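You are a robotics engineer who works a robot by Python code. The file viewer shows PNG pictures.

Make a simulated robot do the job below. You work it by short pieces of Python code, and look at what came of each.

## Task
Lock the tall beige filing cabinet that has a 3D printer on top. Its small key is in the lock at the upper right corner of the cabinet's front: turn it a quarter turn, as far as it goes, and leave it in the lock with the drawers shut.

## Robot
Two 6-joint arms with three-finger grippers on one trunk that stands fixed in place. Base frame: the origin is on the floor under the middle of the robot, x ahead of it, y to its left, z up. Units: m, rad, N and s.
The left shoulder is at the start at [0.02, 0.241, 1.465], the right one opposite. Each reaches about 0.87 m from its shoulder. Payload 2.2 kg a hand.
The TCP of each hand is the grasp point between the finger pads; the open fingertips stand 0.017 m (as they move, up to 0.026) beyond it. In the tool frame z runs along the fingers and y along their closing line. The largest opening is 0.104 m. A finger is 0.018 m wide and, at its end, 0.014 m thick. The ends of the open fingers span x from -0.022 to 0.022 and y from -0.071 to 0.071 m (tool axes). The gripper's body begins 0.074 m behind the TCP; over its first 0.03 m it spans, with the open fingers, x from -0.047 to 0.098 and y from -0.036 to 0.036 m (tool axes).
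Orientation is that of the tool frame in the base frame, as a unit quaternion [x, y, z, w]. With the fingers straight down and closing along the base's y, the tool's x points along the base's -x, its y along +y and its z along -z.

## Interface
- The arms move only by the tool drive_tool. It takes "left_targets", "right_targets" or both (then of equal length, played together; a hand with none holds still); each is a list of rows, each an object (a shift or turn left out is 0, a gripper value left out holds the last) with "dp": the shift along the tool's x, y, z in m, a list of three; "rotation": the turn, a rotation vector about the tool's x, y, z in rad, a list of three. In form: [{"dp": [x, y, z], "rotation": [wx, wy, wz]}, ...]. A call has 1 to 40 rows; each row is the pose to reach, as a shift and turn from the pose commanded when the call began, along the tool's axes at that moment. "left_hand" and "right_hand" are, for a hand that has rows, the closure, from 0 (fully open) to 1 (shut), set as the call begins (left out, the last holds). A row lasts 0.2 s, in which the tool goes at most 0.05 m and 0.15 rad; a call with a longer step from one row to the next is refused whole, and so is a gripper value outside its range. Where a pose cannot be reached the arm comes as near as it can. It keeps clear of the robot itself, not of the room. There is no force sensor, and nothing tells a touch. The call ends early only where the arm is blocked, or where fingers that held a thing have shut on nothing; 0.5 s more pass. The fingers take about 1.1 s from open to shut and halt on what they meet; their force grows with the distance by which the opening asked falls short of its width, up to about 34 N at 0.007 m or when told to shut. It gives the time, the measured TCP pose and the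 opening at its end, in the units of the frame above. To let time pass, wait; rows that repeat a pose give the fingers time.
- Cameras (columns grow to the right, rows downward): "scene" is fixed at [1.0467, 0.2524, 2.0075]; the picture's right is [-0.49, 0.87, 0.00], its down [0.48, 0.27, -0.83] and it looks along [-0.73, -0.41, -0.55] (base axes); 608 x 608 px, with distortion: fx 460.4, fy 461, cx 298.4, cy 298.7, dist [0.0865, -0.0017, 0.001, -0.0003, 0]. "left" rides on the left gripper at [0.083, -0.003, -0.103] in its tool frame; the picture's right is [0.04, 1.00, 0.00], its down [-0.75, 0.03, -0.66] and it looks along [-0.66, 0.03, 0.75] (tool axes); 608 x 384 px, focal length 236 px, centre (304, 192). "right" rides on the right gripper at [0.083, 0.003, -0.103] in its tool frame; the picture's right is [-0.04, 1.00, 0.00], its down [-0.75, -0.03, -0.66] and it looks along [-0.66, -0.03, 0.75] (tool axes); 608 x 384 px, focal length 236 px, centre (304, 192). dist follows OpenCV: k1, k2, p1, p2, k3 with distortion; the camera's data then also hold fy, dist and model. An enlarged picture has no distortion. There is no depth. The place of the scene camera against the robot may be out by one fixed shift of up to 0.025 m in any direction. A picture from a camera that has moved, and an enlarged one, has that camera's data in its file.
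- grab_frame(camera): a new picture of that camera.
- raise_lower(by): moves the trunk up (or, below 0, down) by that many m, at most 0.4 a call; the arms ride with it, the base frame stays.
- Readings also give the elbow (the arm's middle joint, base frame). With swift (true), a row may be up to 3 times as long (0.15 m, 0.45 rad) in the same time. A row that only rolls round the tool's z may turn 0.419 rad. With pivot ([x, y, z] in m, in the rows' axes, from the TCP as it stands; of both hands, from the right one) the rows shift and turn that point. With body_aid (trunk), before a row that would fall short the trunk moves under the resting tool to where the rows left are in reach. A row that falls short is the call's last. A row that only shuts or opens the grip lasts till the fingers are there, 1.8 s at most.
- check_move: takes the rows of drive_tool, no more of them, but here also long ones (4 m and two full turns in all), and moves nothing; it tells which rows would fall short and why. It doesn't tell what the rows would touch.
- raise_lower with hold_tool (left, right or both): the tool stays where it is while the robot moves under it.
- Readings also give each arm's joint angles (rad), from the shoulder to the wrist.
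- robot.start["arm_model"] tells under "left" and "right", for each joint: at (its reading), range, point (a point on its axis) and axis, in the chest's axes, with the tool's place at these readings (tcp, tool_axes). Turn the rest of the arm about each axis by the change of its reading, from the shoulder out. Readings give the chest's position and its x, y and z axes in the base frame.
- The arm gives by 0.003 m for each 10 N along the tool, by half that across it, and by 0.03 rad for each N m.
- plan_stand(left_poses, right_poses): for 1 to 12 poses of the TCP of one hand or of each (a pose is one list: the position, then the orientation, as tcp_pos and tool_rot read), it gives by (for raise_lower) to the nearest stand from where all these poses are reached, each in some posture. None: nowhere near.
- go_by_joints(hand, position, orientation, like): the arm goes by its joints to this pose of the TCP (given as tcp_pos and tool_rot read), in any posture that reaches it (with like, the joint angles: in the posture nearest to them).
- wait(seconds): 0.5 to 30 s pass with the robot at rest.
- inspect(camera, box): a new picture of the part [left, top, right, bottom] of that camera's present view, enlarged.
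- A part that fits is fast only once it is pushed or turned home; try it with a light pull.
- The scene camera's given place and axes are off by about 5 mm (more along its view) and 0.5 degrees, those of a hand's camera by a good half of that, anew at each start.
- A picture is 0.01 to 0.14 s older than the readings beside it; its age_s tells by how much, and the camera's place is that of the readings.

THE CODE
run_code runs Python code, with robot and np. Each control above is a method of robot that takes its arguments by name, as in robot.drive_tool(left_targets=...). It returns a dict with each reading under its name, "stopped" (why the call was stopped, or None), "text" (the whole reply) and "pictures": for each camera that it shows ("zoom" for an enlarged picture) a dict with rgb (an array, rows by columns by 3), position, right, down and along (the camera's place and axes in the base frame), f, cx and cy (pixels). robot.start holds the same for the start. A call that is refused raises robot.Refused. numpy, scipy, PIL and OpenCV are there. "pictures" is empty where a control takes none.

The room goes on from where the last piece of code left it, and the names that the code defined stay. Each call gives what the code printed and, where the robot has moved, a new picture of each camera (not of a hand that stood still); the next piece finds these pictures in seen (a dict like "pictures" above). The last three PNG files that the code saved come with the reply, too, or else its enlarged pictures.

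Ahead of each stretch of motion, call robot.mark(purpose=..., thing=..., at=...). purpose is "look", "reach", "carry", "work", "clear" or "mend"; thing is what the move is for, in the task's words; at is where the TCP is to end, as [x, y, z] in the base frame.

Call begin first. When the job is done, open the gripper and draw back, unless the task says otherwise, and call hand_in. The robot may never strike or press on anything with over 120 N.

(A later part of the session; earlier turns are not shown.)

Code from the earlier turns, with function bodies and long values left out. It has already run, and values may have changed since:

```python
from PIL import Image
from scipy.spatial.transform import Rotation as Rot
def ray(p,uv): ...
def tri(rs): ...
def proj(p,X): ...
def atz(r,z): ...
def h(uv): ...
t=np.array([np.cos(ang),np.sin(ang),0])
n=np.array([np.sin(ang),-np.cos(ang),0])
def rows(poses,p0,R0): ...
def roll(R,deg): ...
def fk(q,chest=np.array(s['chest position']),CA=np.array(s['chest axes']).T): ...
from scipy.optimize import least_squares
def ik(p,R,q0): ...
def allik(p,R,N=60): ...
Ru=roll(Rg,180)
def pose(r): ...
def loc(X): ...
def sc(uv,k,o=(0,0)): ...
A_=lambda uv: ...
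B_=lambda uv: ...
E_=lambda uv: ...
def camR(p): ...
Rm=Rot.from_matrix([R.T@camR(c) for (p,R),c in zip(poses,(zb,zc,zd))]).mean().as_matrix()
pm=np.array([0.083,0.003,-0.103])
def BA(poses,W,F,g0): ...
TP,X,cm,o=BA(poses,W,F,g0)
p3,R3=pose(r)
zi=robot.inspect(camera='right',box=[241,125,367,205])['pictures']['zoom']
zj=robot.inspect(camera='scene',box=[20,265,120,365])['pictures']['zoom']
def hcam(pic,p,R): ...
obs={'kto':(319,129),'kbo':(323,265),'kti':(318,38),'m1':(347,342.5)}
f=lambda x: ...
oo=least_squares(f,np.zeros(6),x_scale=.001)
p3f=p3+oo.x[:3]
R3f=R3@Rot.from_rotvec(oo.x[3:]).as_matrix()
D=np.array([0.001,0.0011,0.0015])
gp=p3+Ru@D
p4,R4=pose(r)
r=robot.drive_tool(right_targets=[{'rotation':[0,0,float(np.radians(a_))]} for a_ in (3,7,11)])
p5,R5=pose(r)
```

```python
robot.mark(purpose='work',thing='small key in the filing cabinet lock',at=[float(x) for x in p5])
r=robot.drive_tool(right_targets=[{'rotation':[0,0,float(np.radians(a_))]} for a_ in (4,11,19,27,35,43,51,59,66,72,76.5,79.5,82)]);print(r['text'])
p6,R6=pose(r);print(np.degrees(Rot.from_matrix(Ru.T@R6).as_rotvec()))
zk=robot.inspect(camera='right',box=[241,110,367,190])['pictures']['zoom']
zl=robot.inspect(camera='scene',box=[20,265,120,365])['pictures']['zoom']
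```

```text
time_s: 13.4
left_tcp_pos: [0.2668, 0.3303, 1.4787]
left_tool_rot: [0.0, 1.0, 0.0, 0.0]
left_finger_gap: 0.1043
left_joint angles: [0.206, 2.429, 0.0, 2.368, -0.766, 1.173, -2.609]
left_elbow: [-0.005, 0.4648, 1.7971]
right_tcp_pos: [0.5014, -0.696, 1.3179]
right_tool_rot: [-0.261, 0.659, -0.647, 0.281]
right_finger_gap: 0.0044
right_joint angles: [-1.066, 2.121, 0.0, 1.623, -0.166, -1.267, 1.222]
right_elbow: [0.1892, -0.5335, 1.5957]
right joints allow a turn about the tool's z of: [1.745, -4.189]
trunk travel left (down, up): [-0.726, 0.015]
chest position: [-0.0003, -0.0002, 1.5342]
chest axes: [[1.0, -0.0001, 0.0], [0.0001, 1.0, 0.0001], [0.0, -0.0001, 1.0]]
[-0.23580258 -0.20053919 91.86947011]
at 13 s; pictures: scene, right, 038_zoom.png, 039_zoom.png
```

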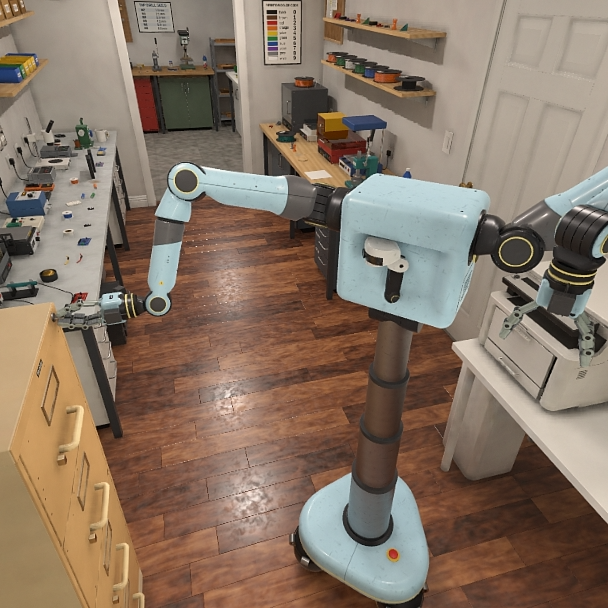

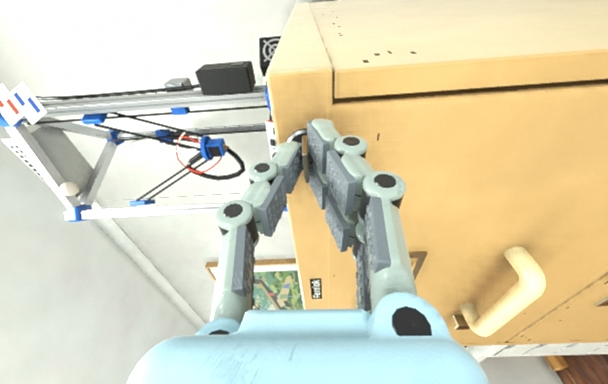

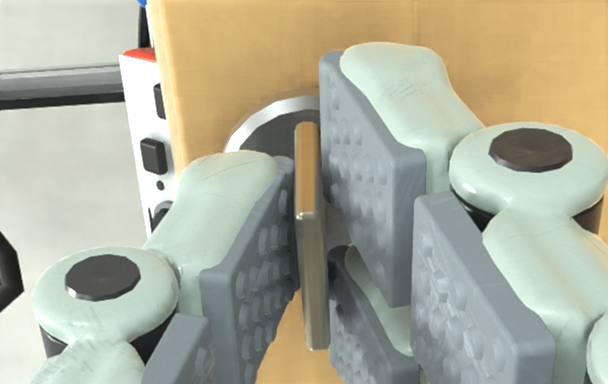

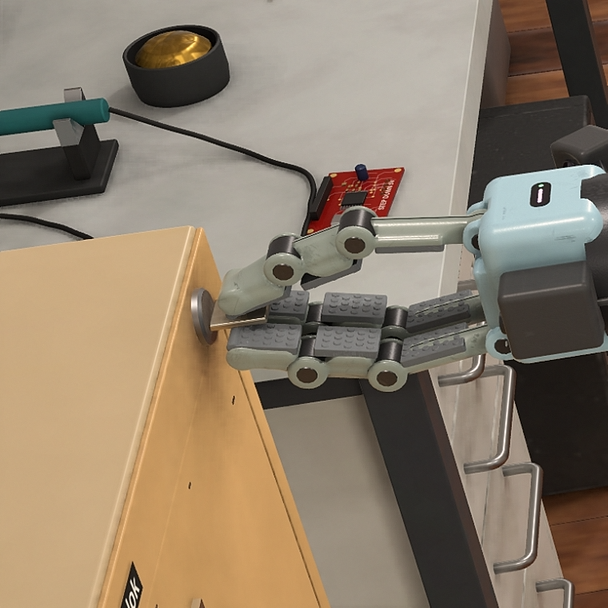

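```python
rw=[{'dp':[0,0,-d]} for d in (0.006,0.02,0.04,0.06,0.074,0.08)]
ck=robot.check_move(right_targets=rw)['text'];print(ck)
if 'every row' in ck:
    robot.mark(purpose='clear',thing='small key in the filing cabinet lock',at=[float(x) for x in p6-n*0.08])
    r=robot.drive_tool(right_targets=[{'dp':[0,0,0]}],right_hand=0.78);print(r['right_finger_gap'],r['stopped'])
    if r['right_finger_gap']>0.012:
        r=robot.drive_tool(right_targets=rw,right_hand=0.0);print(r['text'])
p7,R7=pose(r)
zk=robot.inspect(camera='right',box=[241,90,367,170])['pictures']['zoom']
zl=robot.inspect(camera='scene',box=[20,265,120,365])['pictures']['zoom']
zm=robot.inspect(camera='scene',box=[0,290,200,608])['pictures']['zoom']
kc=(X['kto']+X['kbo'])/2;hw=np.linalg.norm(X['kto']-X['kbo'])/2
for a_ in (80,90,100):
    v=hw*(np.cos(np.radians(a_))*np.array([0,0,1])-np.sin(np.radians(a_))*t)
    print(a_,proj(hcam(zk,p7,R7),kc+v).round(1),proj(hcam(zk,p7,R7),kc-v).round(1))
```

```text
every row is in reach
0.0227 None
time_s: 15.5
left_tcp_pos: [0.2666, 0.3304, 1.4787]
left_tool_rot: [0.0, 1.0, 0.0, 0.0]
left_finger_gap: 0.1043
left_joint angles: [0.206, 2.429, 0.0, 2.368, -0.766, 1.173, -2.609]
left_elbow: [-0.0015, 0.4668, 1.7919]
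right_tcp_pos: [0.4454, -0.6395, 1.3171]
right_tool_rot: [-0.256, 0.662, -0.644, 0.285]
right_finger_gap: 0.1042
right_joint angles: [-0.916, 1.908, 0.0, 1.92, -0.297, -1.452, 1.009]
right_elbow: [0.1292, -0.5651, 1.5812]
right joints allow a turn about the tool's z of: [1.92, -4.014]
trunk travel left (down, up): [-0.726, 0.015]
chest position: [-0.0005, -0.0001, 1.5342]
chest axes: [[1.0, 0.0, 0.0002], [0.0, 1.0, 0.0001], [-0.0002, -0.0001, 1.0]]
80 [273.9  63.4] [303.6 168.7]
90 [283.9  61.6] [294.2 170.2]
100 [294.   61.6] [284.8 170.2]
at 16 s; pictures: scene, right, 044_zoom.png, 045_zoom.png, 046_zoom.png
```

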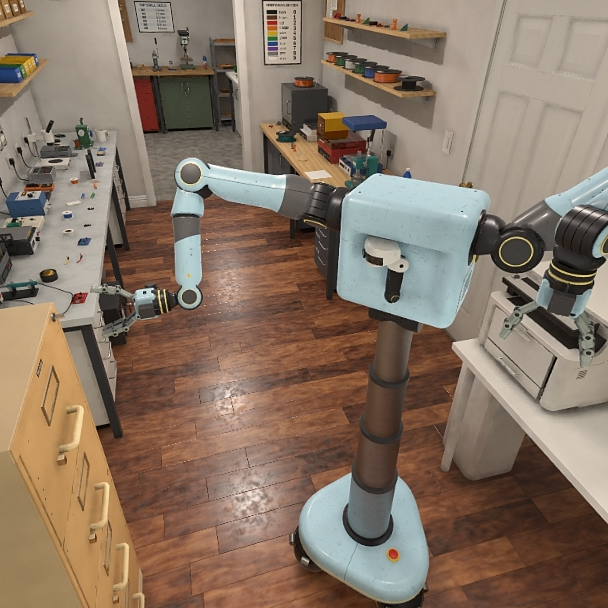

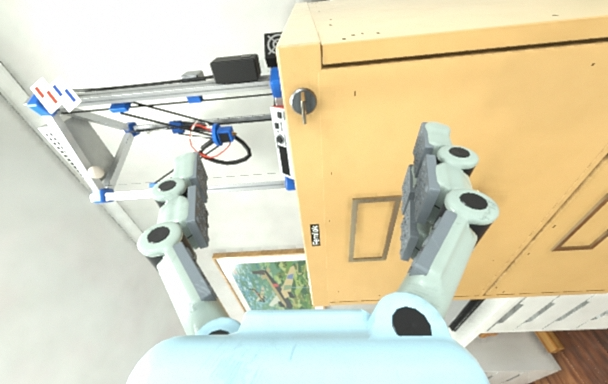

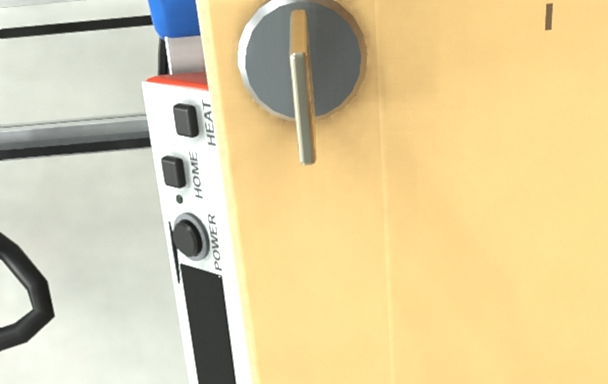

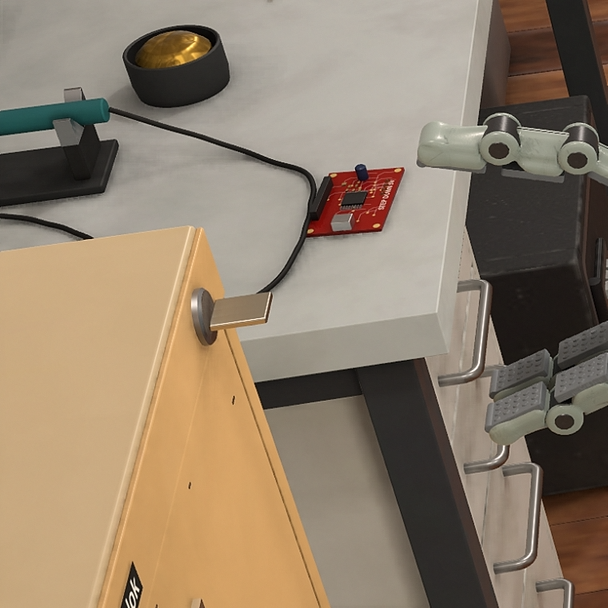

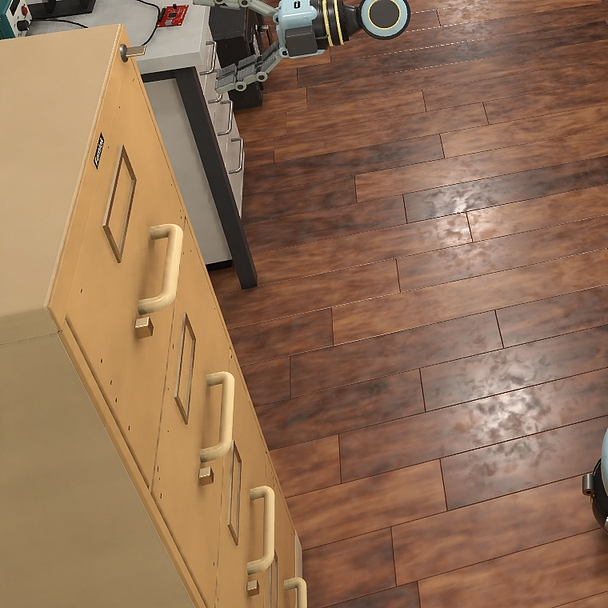

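Request:
hand_in()

```text
Handed in.
```

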